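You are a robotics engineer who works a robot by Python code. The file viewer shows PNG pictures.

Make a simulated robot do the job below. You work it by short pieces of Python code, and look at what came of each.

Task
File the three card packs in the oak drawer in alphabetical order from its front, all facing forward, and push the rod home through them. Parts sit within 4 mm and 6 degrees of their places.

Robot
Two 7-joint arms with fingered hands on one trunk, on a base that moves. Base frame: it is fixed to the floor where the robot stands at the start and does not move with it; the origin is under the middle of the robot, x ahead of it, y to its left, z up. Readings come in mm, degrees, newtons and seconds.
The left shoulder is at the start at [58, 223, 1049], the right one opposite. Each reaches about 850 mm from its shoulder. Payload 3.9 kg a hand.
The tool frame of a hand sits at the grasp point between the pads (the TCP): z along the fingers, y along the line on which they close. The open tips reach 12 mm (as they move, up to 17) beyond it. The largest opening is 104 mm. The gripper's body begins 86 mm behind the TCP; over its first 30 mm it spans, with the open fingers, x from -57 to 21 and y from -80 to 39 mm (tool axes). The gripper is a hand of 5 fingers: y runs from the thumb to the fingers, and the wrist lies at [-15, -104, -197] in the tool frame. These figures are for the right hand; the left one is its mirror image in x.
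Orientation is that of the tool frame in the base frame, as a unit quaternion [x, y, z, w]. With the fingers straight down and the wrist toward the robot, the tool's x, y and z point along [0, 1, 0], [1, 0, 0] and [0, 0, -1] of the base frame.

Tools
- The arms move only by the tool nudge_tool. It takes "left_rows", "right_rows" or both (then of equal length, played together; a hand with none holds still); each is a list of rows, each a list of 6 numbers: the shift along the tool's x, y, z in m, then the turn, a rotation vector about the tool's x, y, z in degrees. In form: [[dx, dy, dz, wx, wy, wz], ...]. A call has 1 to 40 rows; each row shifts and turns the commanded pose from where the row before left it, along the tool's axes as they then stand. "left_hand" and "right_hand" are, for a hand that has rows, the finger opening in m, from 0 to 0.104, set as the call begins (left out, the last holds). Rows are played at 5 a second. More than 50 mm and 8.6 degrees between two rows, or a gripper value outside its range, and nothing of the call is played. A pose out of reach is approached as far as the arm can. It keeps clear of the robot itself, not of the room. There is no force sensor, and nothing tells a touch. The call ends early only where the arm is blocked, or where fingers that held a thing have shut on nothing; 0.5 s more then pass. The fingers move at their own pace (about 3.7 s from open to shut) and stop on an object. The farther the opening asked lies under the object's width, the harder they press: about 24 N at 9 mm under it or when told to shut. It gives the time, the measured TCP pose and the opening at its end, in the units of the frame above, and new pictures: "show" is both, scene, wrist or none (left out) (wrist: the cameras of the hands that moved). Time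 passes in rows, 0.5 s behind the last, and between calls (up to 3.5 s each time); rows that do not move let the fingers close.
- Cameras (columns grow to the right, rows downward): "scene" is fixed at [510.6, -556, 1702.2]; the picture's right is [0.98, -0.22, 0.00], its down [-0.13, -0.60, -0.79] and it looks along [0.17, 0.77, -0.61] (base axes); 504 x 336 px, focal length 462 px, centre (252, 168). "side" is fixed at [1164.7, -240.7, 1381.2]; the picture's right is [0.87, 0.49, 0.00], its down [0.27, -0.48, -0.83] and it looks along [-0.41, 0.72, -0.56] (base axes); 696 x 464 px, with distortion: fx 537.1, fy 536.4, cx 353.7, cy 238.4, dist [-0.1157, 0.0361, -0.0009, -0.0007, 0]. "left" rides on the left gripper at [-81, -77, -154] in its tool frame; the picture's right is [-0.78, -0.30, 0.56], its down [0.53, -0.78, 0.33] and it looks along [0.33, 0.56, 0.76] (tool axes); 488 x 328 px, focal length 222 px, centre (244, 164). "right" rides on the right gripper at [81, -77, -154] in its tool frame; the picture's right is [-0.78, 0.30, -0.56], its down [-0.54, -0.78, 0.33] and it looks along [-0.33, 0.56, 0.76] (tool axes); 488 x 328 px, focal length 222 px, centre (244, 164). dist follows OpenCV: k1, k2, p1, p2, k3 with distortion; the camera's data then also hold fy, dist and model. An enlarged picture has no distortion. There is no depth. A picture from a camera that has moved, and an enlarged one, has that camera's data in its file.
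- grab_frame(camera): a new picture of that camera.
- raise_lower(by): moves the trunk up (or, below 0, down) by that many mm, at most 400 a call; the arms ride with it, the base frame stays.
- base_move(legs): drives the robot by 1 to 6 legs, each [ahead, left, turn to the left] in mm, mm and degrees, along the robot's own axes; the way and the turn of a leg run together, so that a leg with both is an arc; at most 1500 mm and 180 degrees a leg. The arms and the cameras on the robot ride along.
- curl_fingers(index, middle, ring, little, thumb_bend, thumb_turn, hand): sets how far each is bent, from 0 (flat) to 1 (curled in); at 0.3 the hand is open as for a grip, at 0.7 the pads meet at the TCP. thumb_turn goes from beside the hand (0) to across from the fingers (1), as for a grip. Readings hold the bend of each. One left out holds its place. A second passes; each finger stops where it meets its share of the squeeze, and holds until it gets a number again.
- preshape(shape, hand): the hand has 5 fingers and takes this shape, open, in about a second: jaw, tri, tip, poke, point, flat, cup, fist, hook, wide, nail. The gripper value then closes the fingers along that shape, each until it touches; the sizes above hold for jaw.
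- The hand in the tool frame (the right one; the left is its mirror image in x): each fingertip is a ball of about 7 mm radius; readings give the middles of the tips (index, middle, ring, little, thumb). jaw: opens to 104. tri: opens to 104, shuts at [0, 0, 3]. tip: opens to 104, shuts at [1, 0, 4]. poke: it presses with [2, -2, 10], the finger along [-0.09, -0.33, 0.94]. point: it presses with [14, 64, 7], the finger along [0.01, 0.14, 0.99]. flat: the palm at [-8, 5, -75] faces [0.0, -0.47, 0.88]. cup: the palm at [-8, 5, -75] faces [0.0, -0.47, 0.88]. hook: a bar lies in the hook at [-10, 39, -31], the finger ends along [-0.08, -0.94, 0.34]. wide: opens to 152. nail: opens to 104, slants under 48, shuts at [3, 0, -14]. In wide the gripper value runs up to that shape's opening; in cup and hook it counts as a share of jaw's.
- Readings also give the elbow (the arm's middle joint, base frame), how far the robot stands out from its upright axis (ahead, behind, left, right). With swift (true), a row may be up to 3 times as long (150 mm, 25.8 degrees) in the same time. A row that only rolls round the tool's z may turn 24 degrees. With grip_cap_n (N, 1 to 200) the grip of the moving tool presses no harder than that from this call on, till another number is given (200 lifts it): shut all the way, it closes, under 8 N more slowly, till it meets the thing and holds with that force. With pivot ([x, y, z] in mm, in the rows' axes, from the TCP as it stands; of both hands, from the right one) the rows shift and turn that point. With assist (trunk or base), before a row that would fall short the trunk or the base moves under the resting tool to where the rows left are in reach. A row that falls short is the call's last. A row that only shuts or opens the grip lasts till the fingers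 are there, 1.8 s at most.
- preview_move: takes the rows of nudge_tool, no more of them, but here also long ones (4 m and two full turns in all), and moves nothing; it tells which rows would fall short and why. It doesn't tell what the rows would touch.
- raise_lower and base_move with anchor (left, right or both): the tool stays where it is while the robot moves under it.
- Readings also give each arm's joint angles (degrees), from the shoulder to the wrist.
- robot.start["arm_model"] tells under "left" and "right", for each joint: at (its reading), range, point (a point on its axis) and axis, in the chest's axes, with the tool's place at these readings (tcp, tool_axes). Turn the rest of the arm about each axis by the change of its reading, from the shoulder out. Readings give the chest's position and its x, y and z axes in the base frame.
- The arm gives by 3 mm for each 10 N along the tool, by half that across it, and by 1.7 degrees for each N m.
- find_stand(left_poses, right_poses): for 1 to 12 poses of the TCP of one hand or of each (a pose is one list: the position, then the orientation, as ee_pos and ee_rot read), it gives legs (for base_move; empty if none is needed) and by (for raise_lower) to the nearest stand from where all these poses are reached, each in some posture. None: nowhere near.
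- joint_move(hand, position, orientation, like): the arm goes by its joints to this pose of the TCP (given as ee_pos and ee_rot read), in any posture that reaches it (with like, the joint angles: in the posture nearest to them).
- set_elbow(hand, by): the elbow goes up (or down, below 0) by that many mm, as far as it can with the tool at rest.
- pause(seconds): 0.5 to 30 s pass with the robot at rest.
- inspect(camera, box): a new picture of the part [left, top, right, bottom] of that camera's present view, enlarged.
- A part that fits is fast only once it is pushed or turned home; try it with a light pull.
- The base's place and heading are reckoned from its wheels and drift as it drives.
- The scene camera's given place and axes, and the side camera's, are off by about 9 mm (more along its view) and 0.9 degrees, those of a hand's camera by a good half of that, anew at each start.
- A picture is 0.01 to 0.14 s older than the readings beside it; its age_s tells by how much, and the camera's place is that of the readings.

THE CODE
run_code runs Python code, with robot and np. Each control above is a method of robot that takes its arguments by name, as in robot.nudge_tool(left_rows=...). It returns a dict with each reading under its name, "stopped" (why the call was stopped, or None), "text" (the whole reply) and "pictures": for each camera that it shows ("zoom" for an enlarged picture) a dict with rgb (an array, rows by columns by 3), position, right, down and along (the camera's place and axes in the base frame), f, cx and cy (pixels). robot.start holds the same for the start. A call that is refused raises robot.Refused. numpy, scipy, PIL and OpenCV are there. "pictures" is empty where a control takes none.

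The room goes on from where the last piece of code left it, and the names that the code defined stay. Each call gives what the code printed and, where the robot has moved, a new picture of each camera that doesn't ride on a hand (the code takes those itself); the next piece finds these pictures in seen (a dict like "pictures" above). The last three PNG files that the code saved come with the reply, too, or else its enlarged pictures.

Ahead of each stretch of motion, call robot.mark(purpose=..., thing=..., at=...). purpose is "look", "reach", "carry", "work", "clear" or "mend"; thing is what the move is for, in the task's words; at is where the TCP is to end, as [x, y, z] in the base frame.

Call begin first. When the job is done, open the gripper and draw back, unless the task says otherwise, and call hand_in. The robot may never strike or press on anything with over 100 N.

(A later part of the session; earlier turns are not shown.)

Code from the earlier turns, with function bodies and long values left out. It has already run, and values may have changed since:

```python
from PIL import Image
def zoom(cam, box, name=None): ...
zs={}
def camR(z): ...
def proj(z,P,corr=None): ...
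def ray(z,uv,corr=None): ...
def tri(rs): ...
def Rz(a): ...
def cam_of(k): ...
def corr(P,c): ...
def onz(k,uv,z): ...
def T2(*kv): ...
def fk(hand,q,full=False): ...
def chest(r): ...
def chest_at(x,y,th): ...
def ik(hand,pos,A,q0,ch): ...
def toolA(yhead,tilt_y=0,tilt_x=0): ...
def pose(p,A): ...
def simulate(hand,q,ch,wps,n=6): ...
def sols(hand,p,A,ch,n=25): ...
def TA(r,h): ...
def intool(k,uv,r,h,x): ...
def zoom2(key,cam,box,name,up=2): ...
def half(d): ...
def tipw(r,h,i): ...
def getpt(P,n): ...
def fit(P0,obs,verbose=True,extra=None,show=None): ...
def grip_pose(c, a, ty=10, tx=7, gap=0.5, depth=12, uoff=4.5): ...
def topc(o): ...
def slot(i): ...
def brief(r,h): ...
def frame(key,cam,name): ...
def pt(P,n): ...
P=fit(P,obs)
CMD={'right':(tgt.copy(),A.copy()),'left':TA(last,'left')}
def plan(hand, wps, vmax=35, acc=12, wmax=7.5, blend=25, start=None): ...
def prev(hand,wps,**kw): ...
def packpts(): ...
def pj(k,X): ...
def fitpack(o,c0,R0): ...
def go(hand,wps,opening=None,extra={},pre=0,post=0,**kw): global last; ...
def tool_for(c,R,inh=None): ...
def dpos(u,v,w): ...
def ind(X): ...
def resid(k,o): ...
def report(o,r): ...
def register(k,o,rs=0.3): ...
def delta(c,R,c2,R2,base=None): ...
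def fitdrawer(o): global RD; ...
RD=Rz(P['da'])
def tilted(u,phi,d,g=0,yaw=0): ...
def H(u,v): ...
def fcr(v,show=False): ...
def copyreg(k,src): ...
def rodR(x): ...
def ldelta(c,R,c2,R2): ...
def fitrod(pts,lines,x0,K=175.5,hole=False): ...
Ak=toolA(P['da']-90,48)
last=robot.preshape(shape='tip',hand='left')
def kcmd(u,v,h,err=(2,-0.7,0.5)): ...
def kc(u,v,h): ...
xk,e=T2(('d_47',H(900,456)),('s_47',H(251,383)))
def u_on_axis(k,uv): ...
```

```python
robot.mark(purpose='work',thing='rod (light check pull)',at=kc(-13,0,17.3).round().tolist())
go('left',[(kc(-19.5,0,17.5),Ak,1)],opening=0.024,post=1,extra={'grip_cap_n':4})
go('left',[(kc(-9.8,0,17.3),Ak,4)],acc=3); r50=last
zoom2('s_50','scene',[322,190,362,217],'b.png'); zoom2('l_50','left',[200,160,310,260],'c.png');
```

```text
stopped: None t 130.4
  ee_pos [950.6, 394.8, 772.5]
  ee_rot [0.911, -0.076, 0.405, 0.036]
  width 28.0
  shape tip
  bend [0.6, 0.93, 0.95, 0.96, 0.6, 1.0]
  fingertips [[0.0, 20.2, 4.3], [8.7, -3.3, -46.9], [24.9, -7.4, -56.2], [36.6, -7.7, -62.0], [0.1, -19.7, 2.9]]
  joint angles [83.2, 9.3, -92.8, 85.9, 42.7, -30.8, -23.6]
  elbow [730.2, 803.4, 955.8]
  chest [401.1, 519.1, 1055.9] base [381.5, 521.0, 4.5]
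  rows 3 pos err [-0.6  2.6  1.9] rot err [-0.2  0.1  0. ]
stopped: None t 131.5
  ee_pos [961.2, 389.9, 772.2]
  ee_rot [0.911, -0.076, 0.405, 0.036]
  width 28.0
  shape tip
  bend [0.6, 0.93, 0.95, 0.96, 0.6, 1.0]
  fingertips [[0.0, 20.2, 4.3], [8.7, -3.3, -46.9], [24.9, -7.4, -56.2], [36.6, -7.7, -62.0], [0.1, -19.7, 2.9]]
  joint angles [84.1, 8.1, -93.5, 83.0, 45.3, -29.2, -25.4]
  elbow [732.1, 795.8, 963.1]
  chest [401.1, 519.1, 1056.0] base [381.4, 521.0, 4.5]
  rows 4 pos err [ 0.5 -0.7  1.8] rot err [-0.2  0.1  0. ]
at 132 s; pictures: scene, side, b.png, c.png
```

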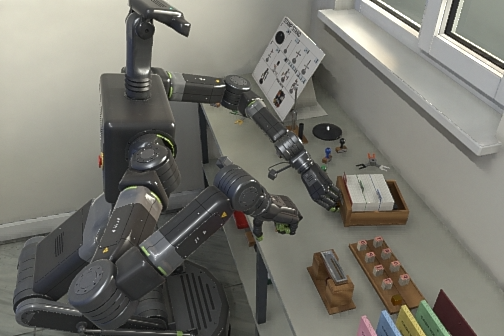

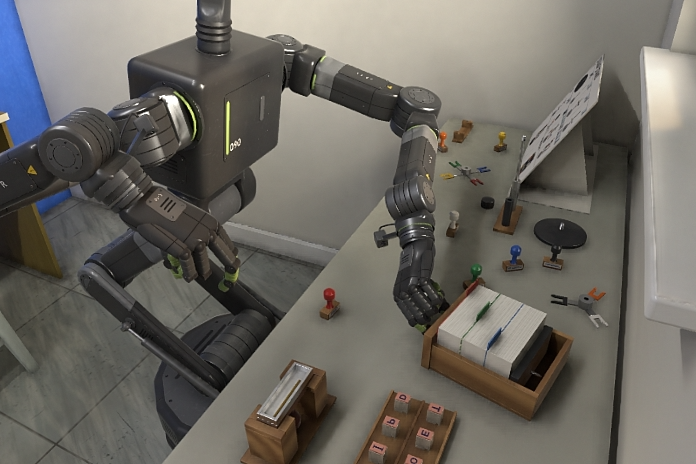

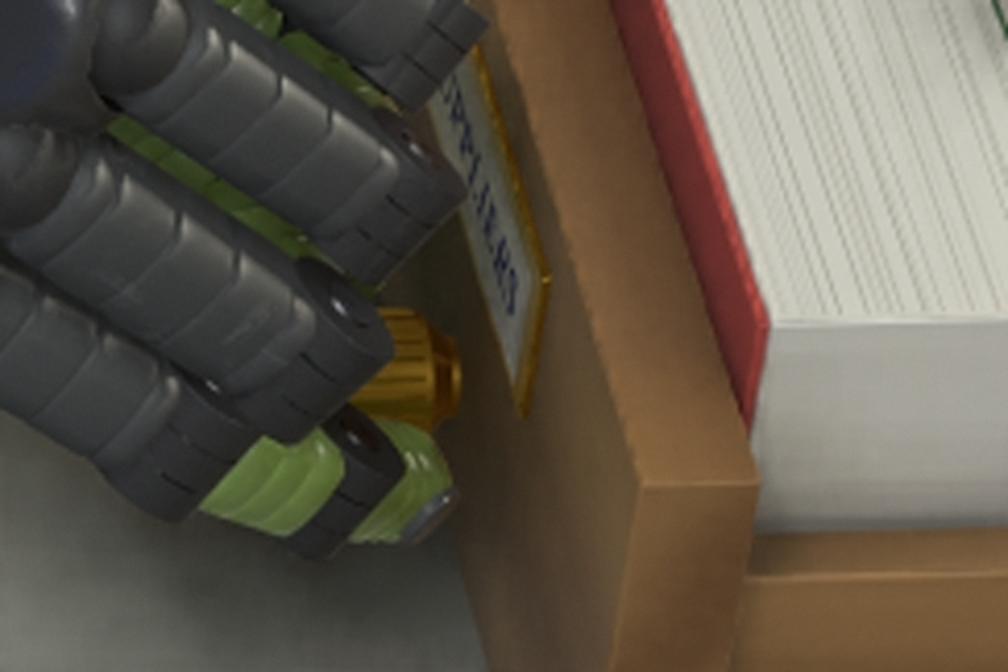

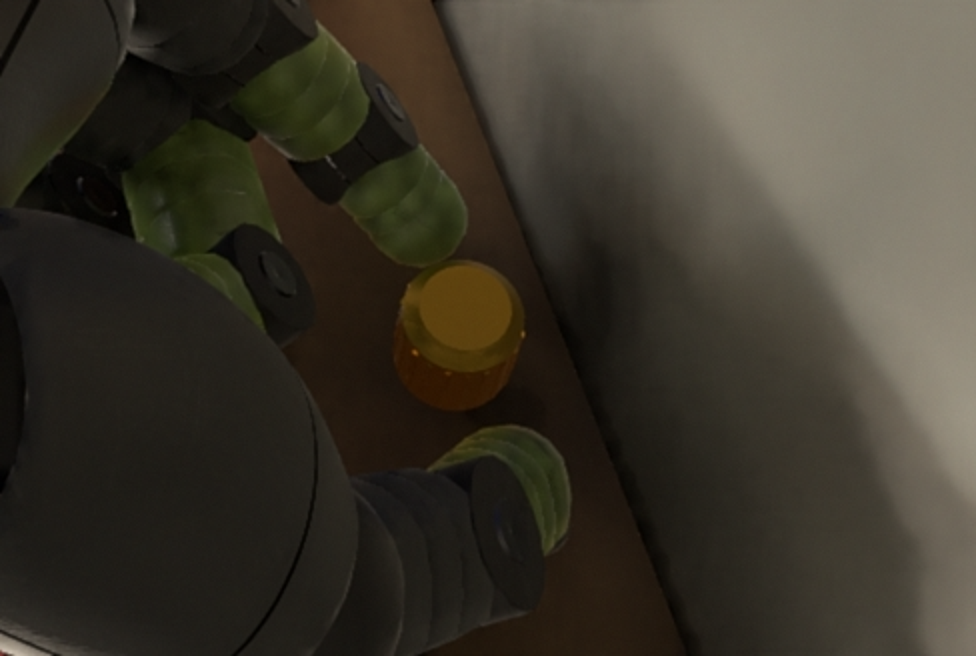

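```python
go('left',[(kc(-8.8,-0.8,17.6),Ak,1)],opening=0.010,post=3); r51=last
zoom2('s_51','scene',[322,190,362,217],'a.png')
if not last['stopped']:
    go('left',[(kc(-12.0,-0.8,17.6),Ak,1)]); r52=last
zoom2('s_52','scene',[322,190,362,217],'b.png'); zoom2('l_52','left',[200,160,310,260],'c.png');
```

```text
stopped: None t 133.5
  ee_pos [961.4, 389.8, 772.2]
  ee_rot [0.911, -0.076, 0.405, 0.036]
  width 14.1
  shape tip
  bend [0.64, 0.98, 1.0, 1.0, 0.65, 1.0]
  fingertips [[-1.6, 15.2, 3.8], [7.9, -3.1, -54.6], [24.8, -5.0, -61.2], [36.3, -6.8, -68.2], [0.7, -13.3, 3.0]]
  joint angles [84.1, 8.1, -93.5, 82.9, 45.4, -29.1, -25.5]
  elbow [733.7, 797.1, 961.5]
  chest [400.9, 519.1, 1055.9] base [381.4, 521.0, 4.5]
  rows 5 pos err [-0.2  0.1  1.5] rot err [-0.2  0.1  0. ]
stopped: None t 134.6
  ee_pos [961.0, 390.0, 772.4]
  ee_rot [0.911, -0.076, 0.405, 0.036]
  width 14.1
  shape tip
  bend [0.64, 0.98, 1.0, 1.0, 0.66, 1.0]
  fingertips [[-1.6, 15.2, 3.8], [7.9, -3.1, -54.6], [24.8, -5.0, -61.2], [36.3, -6.8, -68.2], [0.7, -13.3, 3.0]]
  joint angles [83.8, 8.1, -93.3, 83.3, 44.5, -29.5, -25.0]
  elbow [729.8, 798.8, 957.6]
  chest [401.1, 519.2, 1056.0] base [381.5, 521.0, 4.5]
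  rows 4 pos err [ 2.6 -0.2  1.7] rot err [-0.2  0.1  0. ]
at 135 s; pictures: scene, side, a.png, b.png, c.png
```

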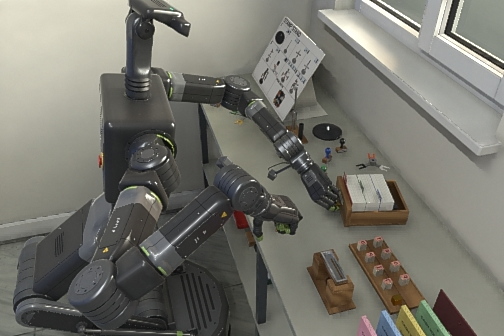

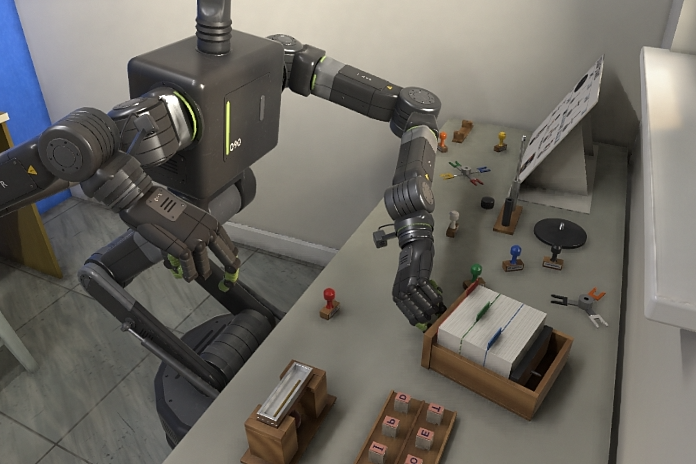

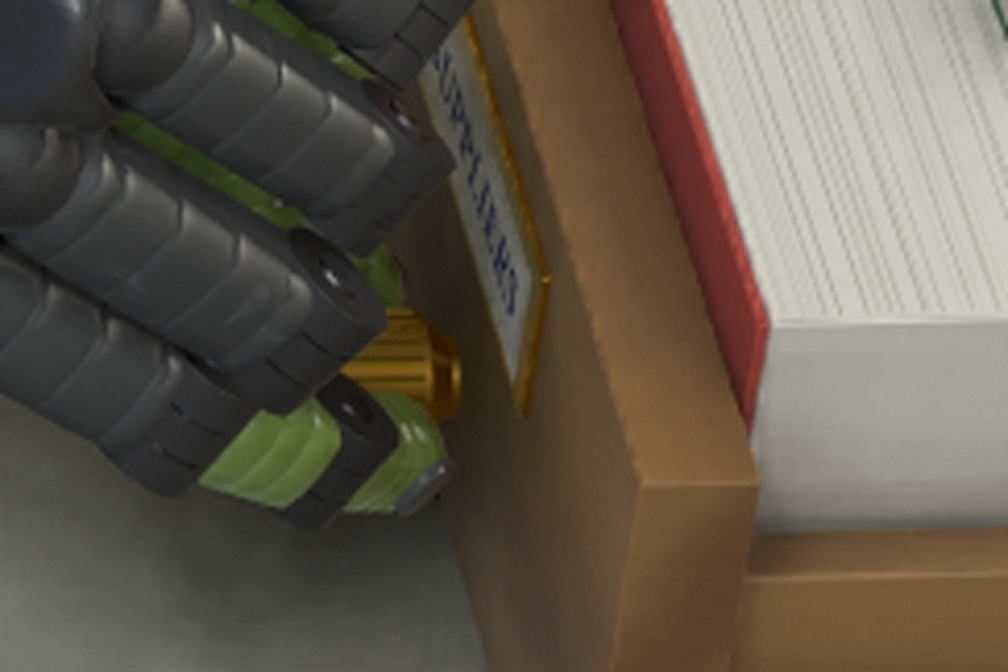

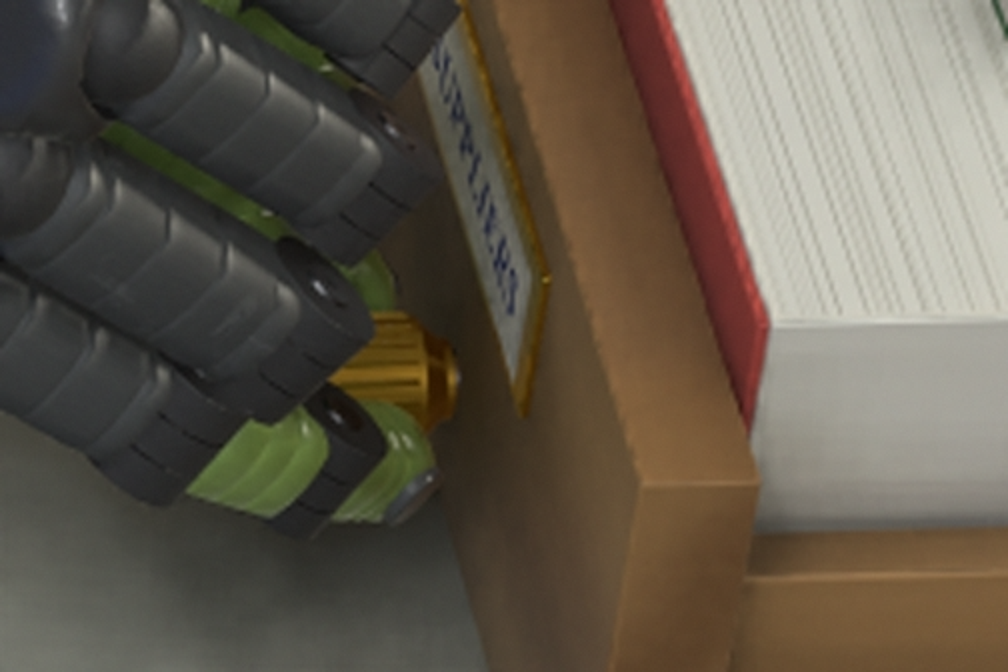

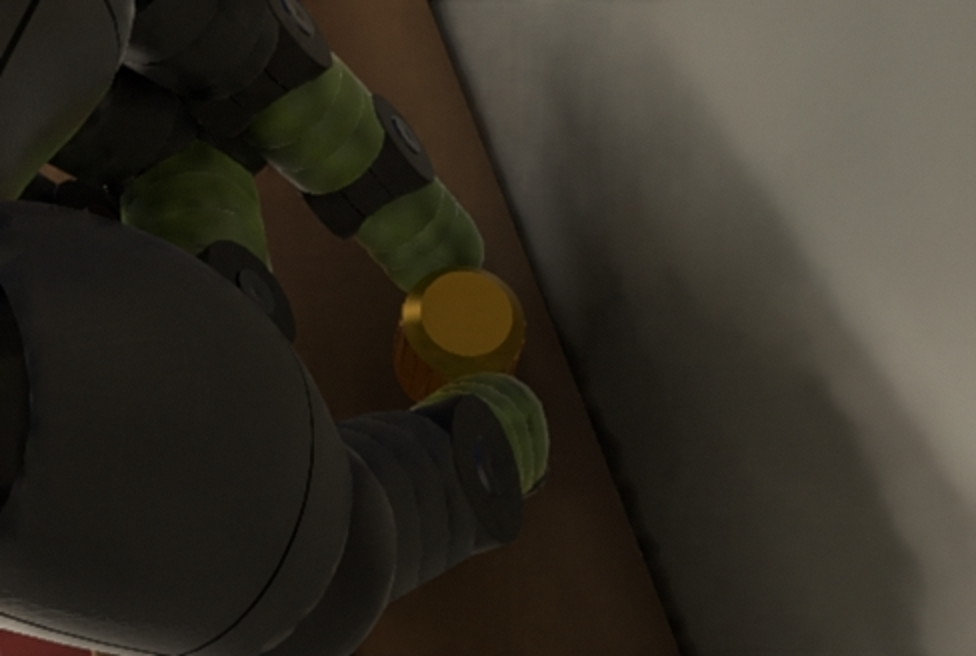

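```python
go('left',[(kc(-14.5,-0.8,17.8),Ak,1)]); r53=last
zoom2('s_53','scene',[322,190,362,217],'b.png'); zoom2('l_53','left',[200,160,310,260],'c.png');
```

```text
stopped: None t 135.5
  ee_pos [956.6, 388.9, 771.7]
  ee_rot [0.911, -0.076, 0.405, 0.036]
  width 13.3
  shape tip
  bend [0.64, 0.98, 1.0, 1.0, 0.66, 1.0]
  fingertips [[-1.6, 15.2, 3.8], [7.9, -3.1, -54.6], [25.6, -4.4, -62.5], [36.9, -6.0, -67.8], [0.7, -13.3, 3.0]]
  joint angles [83.6, 8.4, -93.1, 84.2, 44.0, -30.1, -24.6]
  elbow [730.1, 797.2, 961.0]
  chest [401.1, 519.1, 1055.9] base [381.4, 521.0, 4.5]
  rows 3 pos err [ 0.6 -1.7  0.8] rot err [-0.2  0.1  0. ]
at 135 s; pictures: scene, side, b.png, c.png
```

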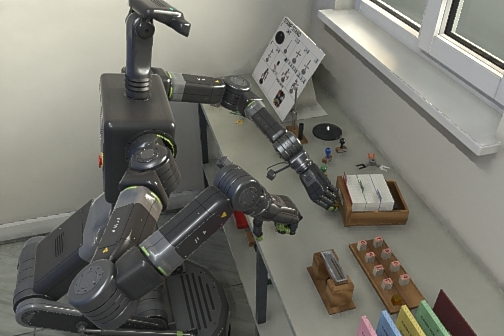

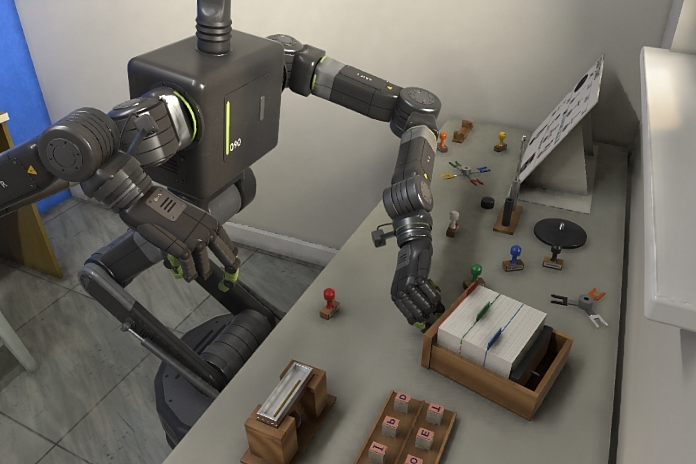

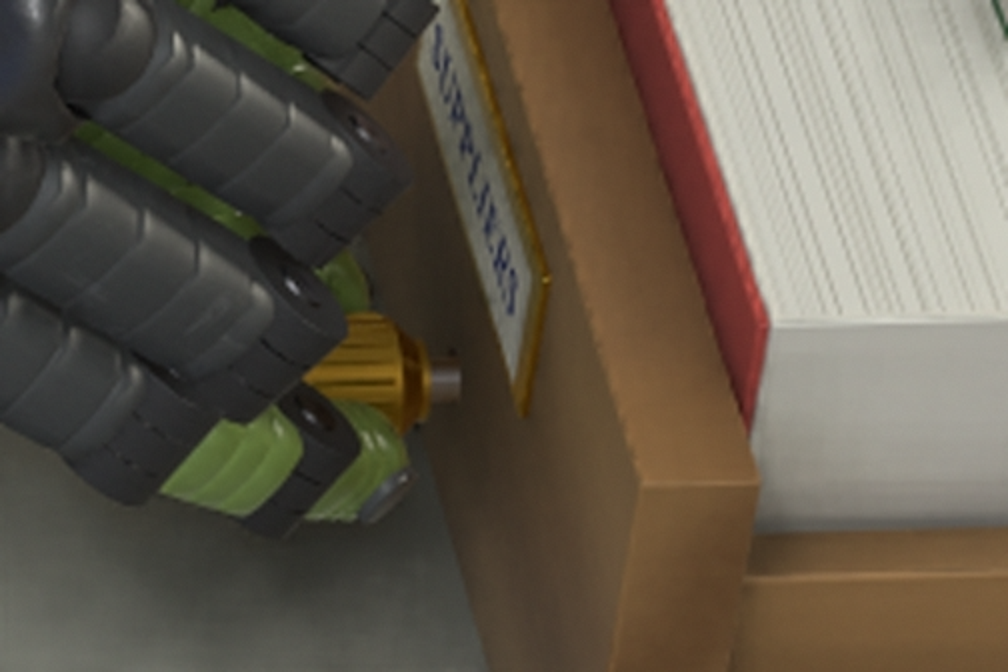

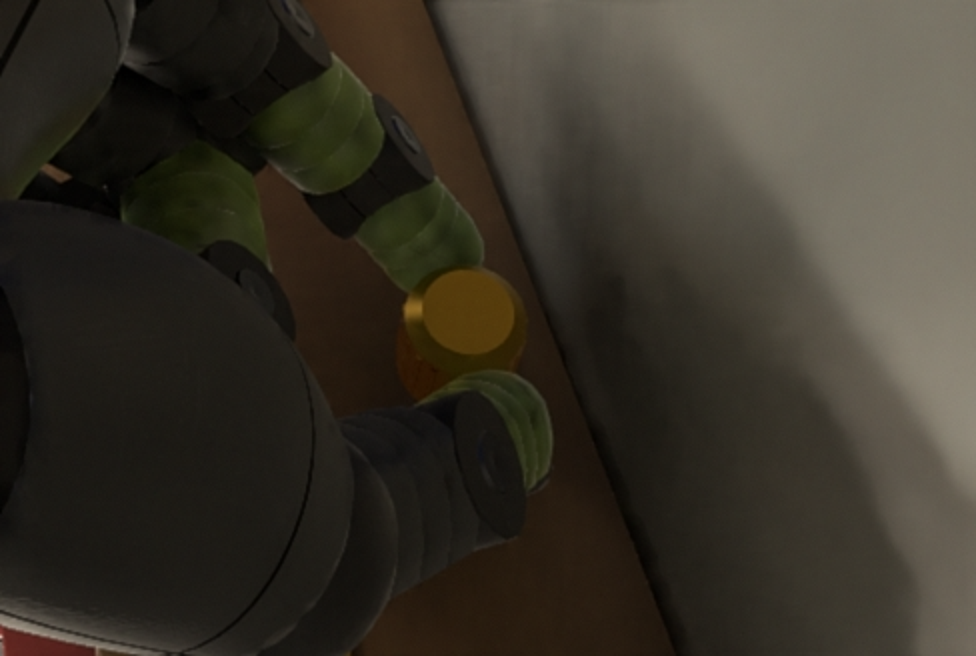

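```python
zs['d_53']=zoom('side',[425,280,575,420])
def crop(k,c,r,gain=1,up=12):
    a=zs[k]['rgb'][c[1]-r:c[1]+r,c[0]-r:c[0]+r].astype(float)*gain
    return np.array(Image.fromarray(a.clip(0,255).astype('uint8')).resize((480,480),Image.BICUBIC))
Image.fromarray(np.hstack([crop(k,(458,303),26,3) for k in ['d_27','d_49','d_53']])).save('a.png')
Image.fromarray(np.vstack([np.hstack([crop(k,(210,189),45,1.8) for k in ks]) for ks in (['s_49b','s_50','s_51'],['s_52','s_53','s_53'])])).save('b.png')
print((pj('s_49b',pt(P,'p_holeo'))-[165,144]+.5)*480/90,(pj('d_49',pt(P,'f_holer'))-[432,277]+.5)*480/52)
```

```text
[[328.1 233.5]] [[133.4 186.2]]
at 135 s; pictures: a.png, b.png
```

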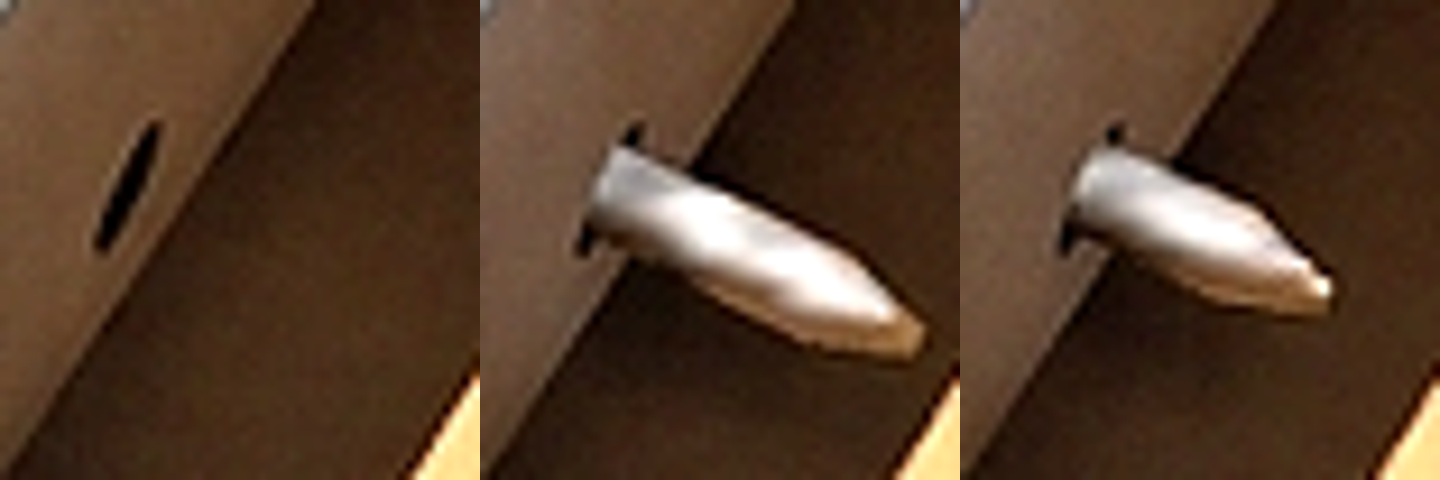

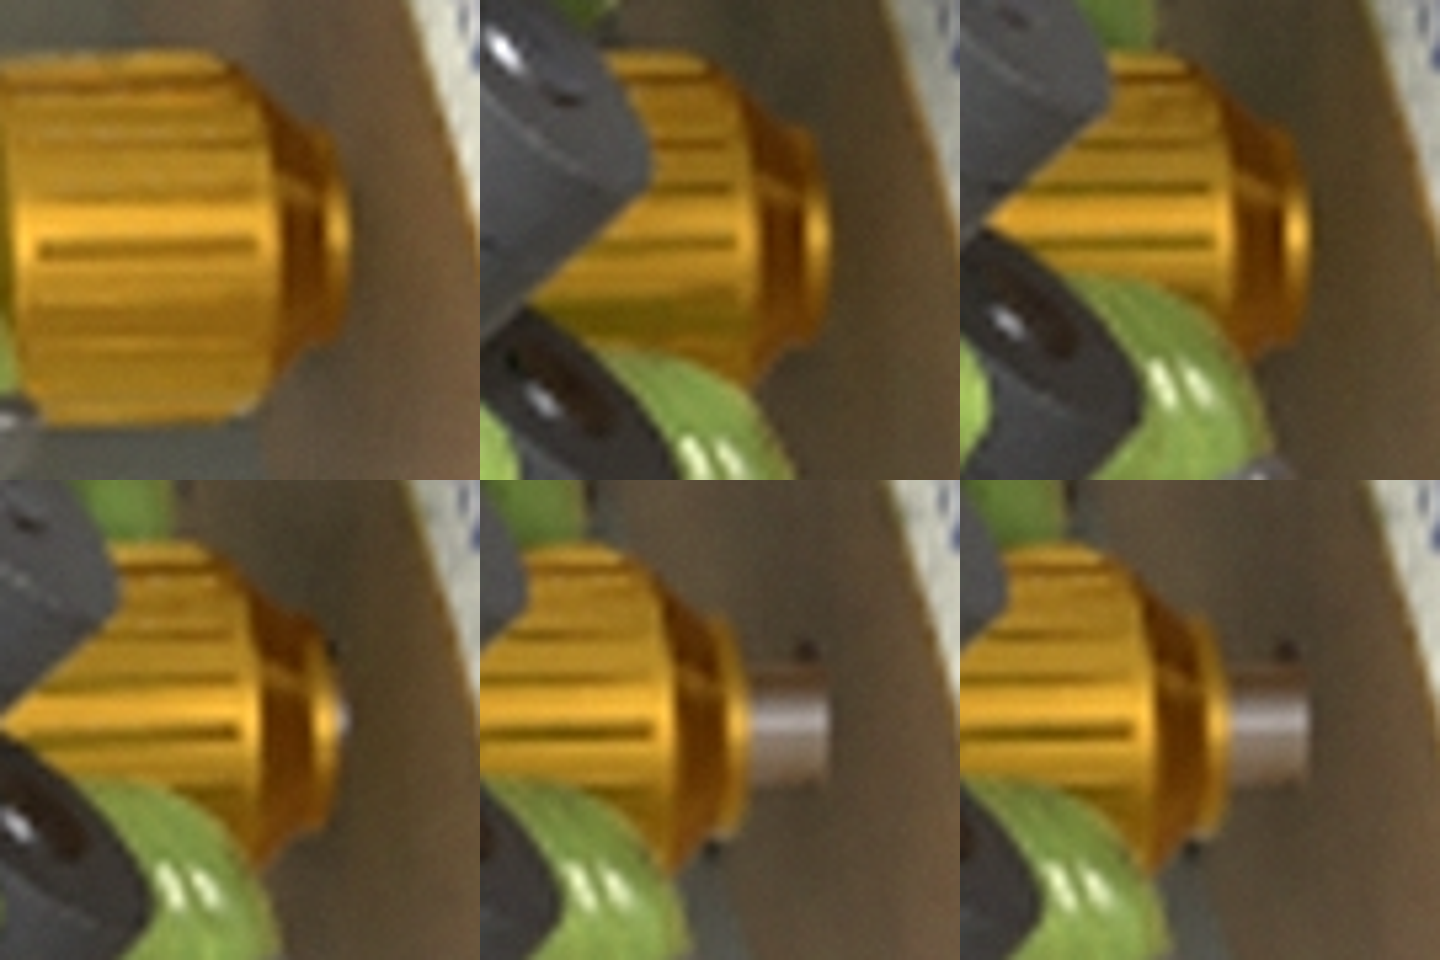

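```python
print(CMD['left'])
zoom2('s_r0','scene',[290,150,410,230],'a.png')
zoom2('d_r0','side',[300,180,620,440],'b.png')
```

```text
(array([956. , 390.6, 770.9]), array([[ 0.7, -0.2,  0.7],
       [-0.1, -1. , -0.1],
       [ 0.7,  0. , -0.7]]))
at 135 s; pictures: a.png, b.png
```

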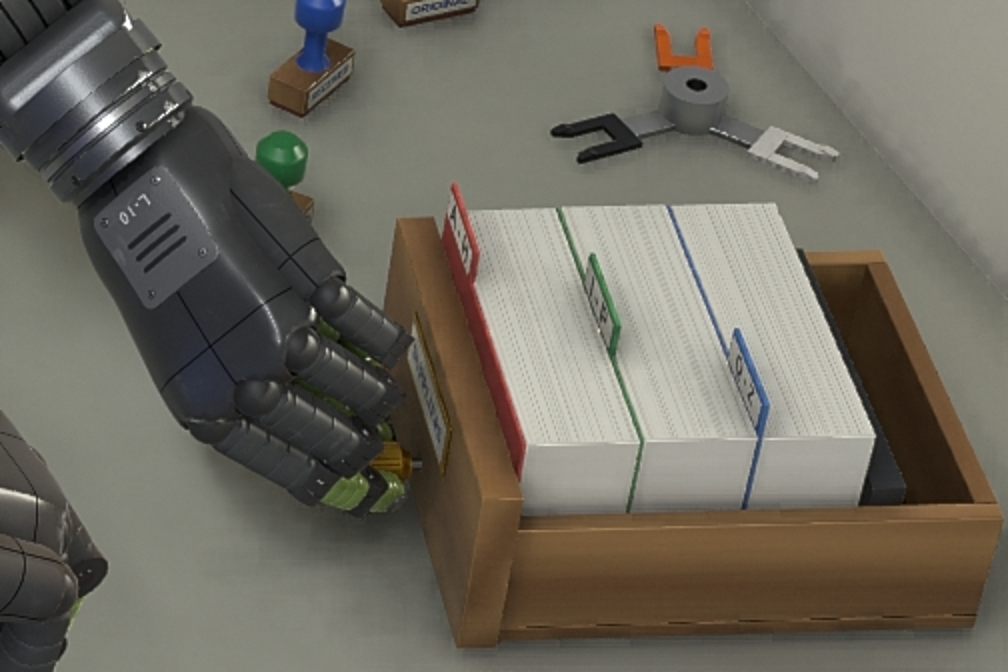

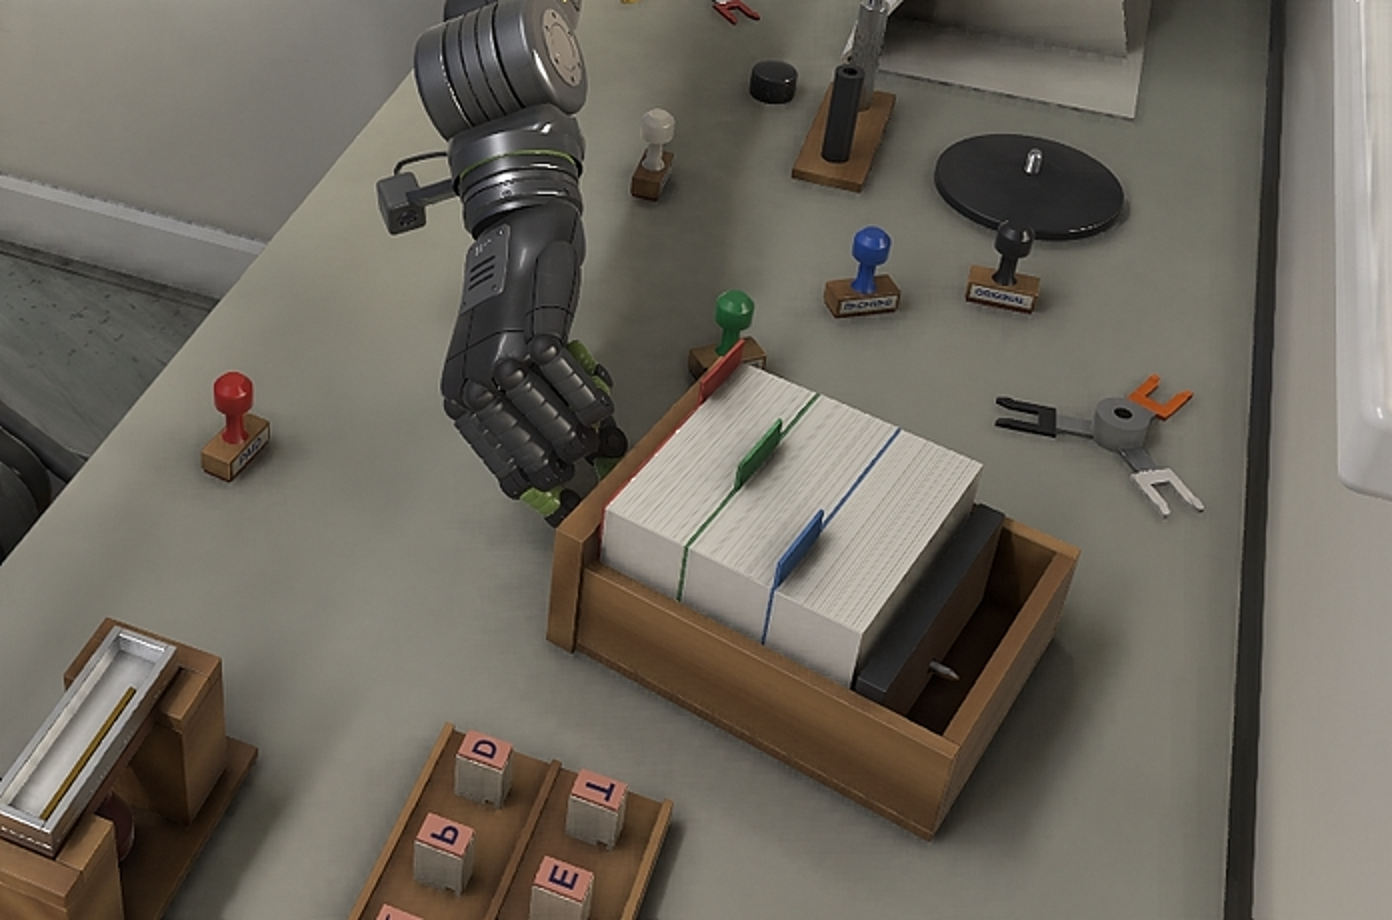

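```python
tgt=kc(-29.5,-0.8,17.8)
robot.mark(purpose='mend',thing='rod',at=tgt.tolist())
go('left',[(tgt,Ak,5)])
zoom2('s_r1','scene',[322,190,362,217],'a.png')
zoom2('d_r1','side',[425,280,575,420],'b.png')
```

```text
stopped: None t 136.5
  ee_pos [943.0, 393.1, 772.7]
  ee_rot [0.911, -0.076, 0.405, 0.036]
  width 13.2
  shape tip
  bend [0.64, 0.98, 1.0, 1.0, 0.66, 1.0]
  fingertips [[-1.6, 15.2, 3.8], [7.9, -3.1, -54.6], [25.6, -4.4, -62.5], [36.9, -6.0, -67.8], [0.7, -13.3, 3.0]]
  joint angles [82.2, 9.7, -92.0, 87.9, 40.6, -32.4, -22.4]
  elbow [727.6, 806.8, 951.5]
  chest [401.0, 519.2, 1055.9] base [381.4, 521.0, 4.5]
  rows 4 pos err [ 1.8 -0.   1.8] rot err [-0.2  0.1  0. ]
at 137 s; pictures: scene, side, a.png, b.png
```

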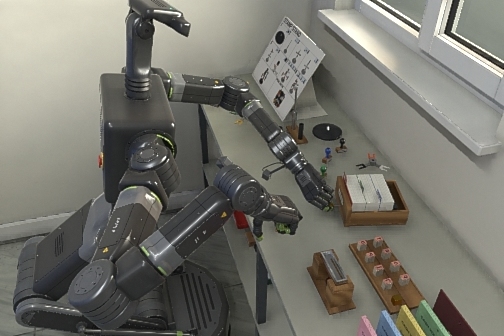

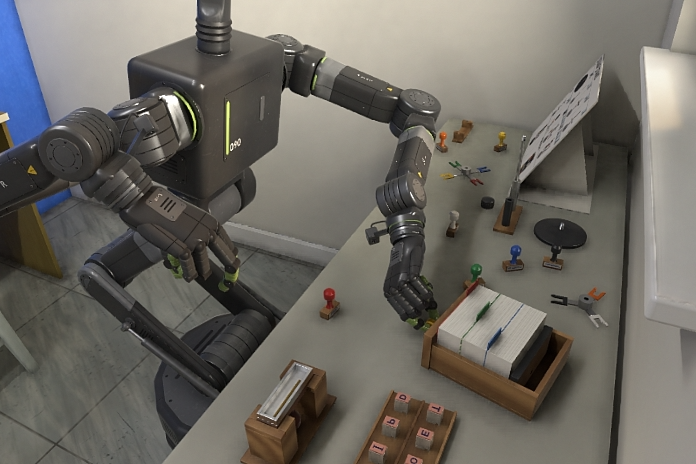

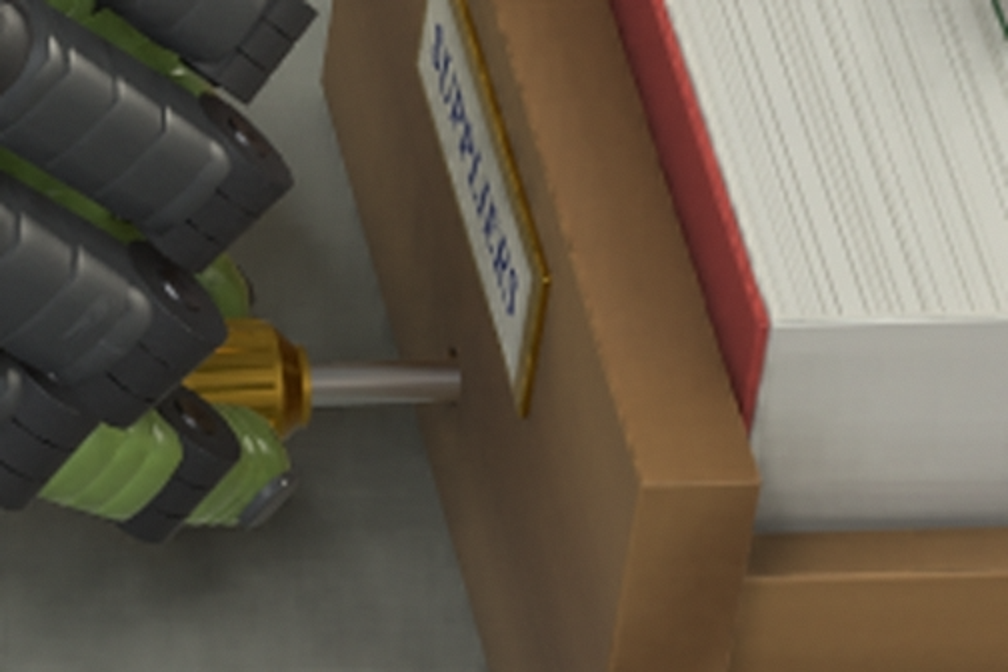

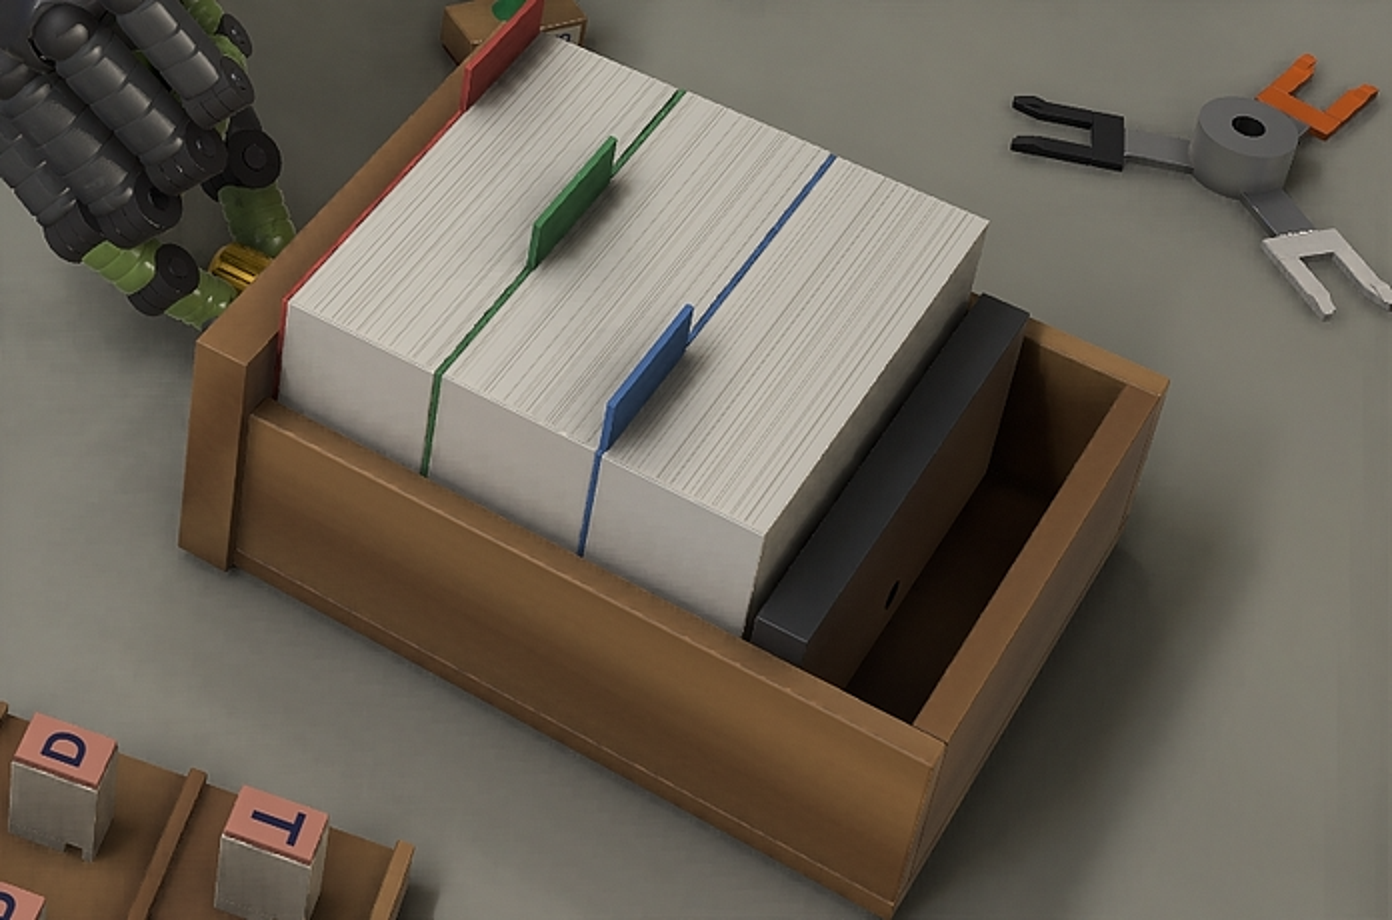

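```python
print(u_on_axis('s_r1',(306,385)),u_on_axis('s_r1',(458,380)))
tgt=kc(-51,0,17.3)
robot.mark(purpose='reach',thing='rod',at=tgt.tolist())
go('left',[(tgt,Ak,10)],opening=0.021,pre=2,extra={'grip_cap_n':16})
zoom2('s_r2','scene',[315,190,355,217],'a.png')
zoom2('d_r2','side',[395,290,455,345],'b.png')
```

```text
([-17.75, -0.31, 17.86], 0.46) ([0.59, -0.28, 17.9], 0.41)
stopped: None t 138.7
  ee_pos [921.4, 400.0, 771.1]
  ee_rot [0.911, -0.076, 0.405, 0.036]
  width 21.3
  shape tip
  bend [0.61, 0.93, 0.96, 0.96, 0.62, 1.0]
  fingertips [[0.2, 17.9, 4.3], [8.9, -4.4, -47.1], [25.2, -6.9, -56.2], [36.2, -8.1, -62.2], [0.4, -17.5, 2.2]]
  joint angles [80.3, 11.9, -90.9, 93.5, 36.4, -35.6, -19.6]
  elbow [722.1, 816.3, 938.6]
  chest [401.0, 519.2, 1055.9] base [381.4, 521.0, 4.5]
  rows 5 pos err [1.3 2.5 0.7] rot err [-0.2  0.1  0. ]
at 139 s; pictures: scene, side, a.png, b.png
```

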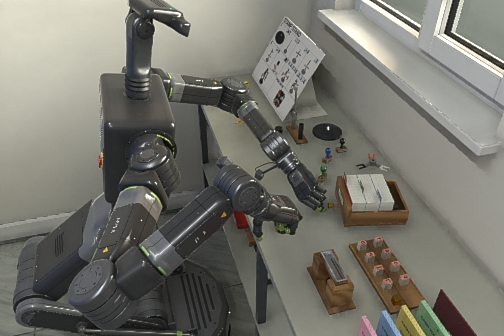

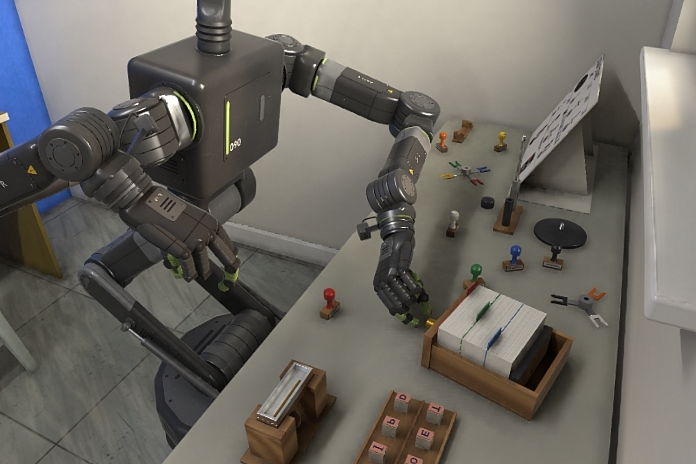

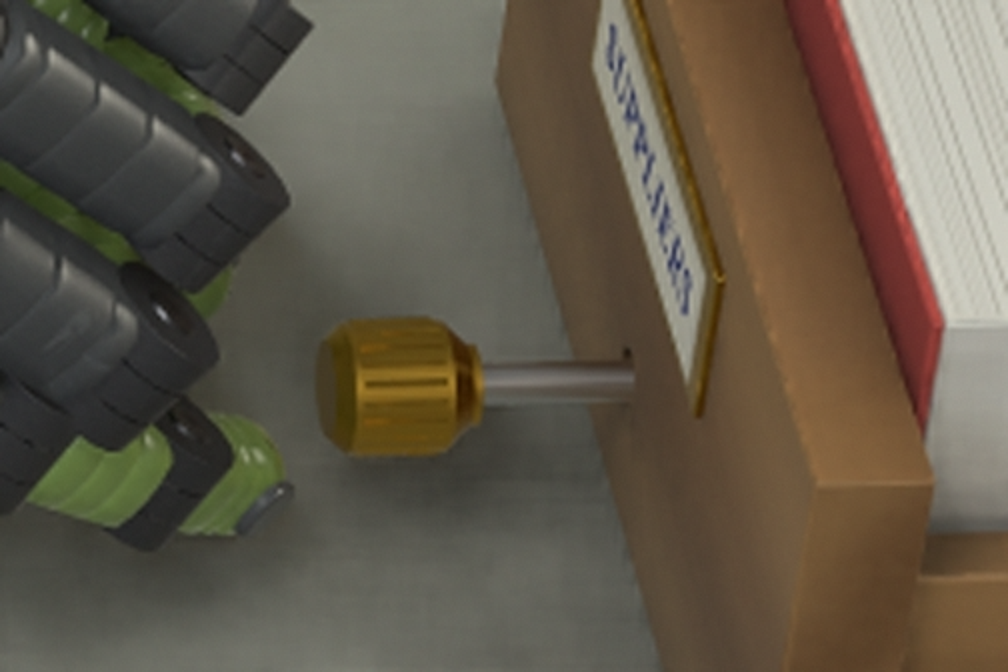

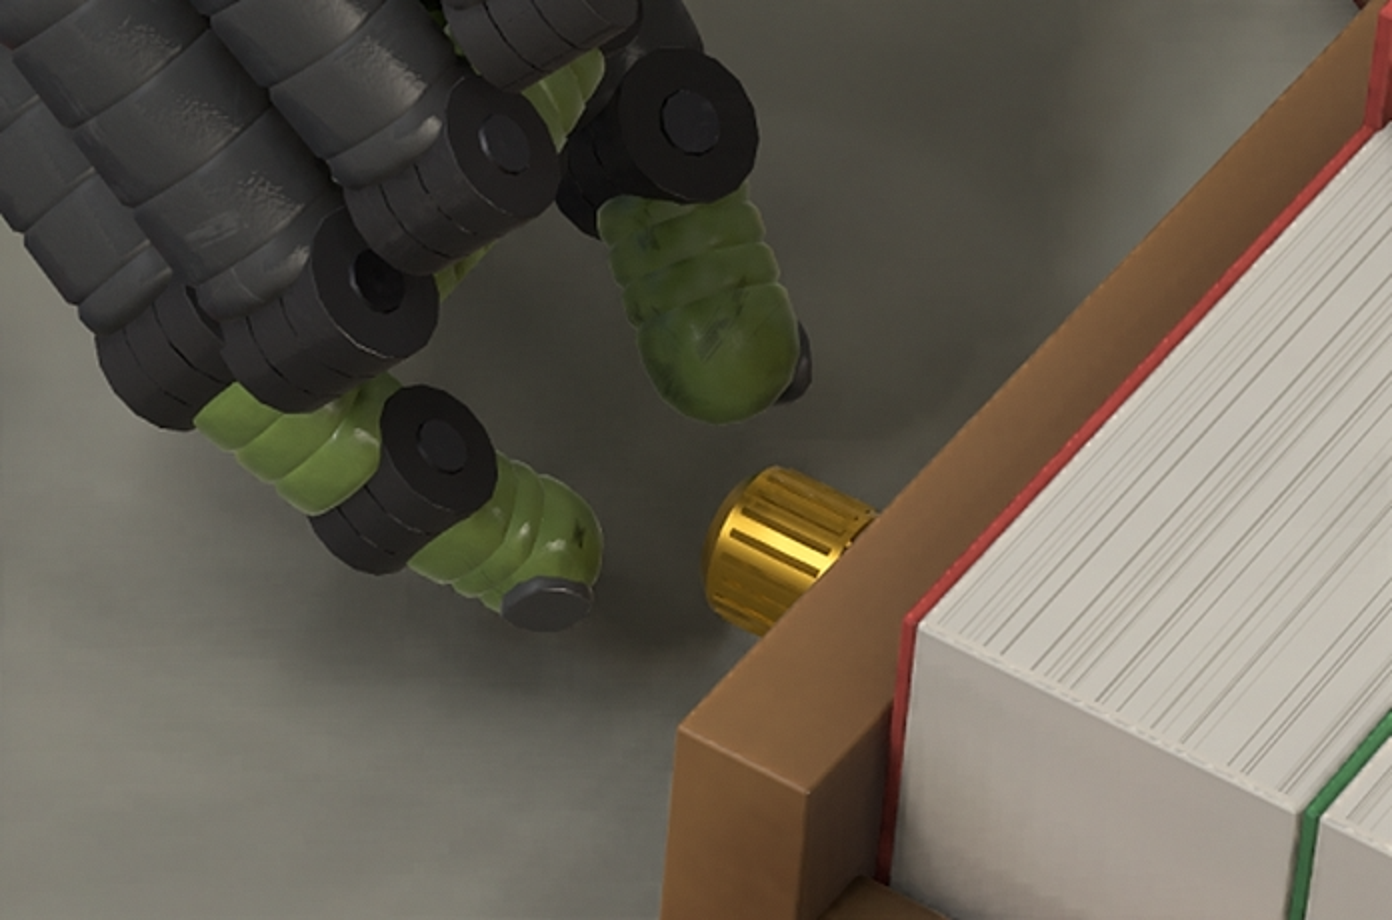

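```python
tgt=kc(-15.5,-0.8,17.8)
robot.mark(purpose='work',thing='rod',at=tgt.tolist())
go('left',[(kc(-26,-0.8,17.8),Ak,7),(tgt,Ak,3.5)],opening=0.003,pre=3,post=2)
zoom2('s_r3','scene',[322,190,362,217],'a.png')
zoom2('d_r3','side',[425,280,575,420],'b.png')
```

```text
stopped: None t 142.8
  ee_pos [953.1, 389.8, 771.5]
  ee_rot [0.911, -0.078, 0.402, 0.036]
  width 5.5
  shape tip
  bend [0.69, 0.93, 0.95, 0.96, 0.68, 1.0]
  fingertips [[-0.9, 8.3, 4.3], [8.9, -4.4, -47.1], [25.1, -8.0, -55.7], [36.2, -8.1, -62.2], [0.2, -10.0, 3.2]]
  joint angles [83.3, 8.7, -92.8, 84.8, 44.1, -30.4, -24.8]
  elbow [730.5, 799.7, 953.9]
  chest [399.6, 518.2, 1055.7] base [381.4, 521.0, 4.5]
  rows 13 pos err [-1.9 -1.   0.6] rot err [-0.1  0.4 -0.2]
at 143 s; pictures: scene, side, a.png, b.png
```

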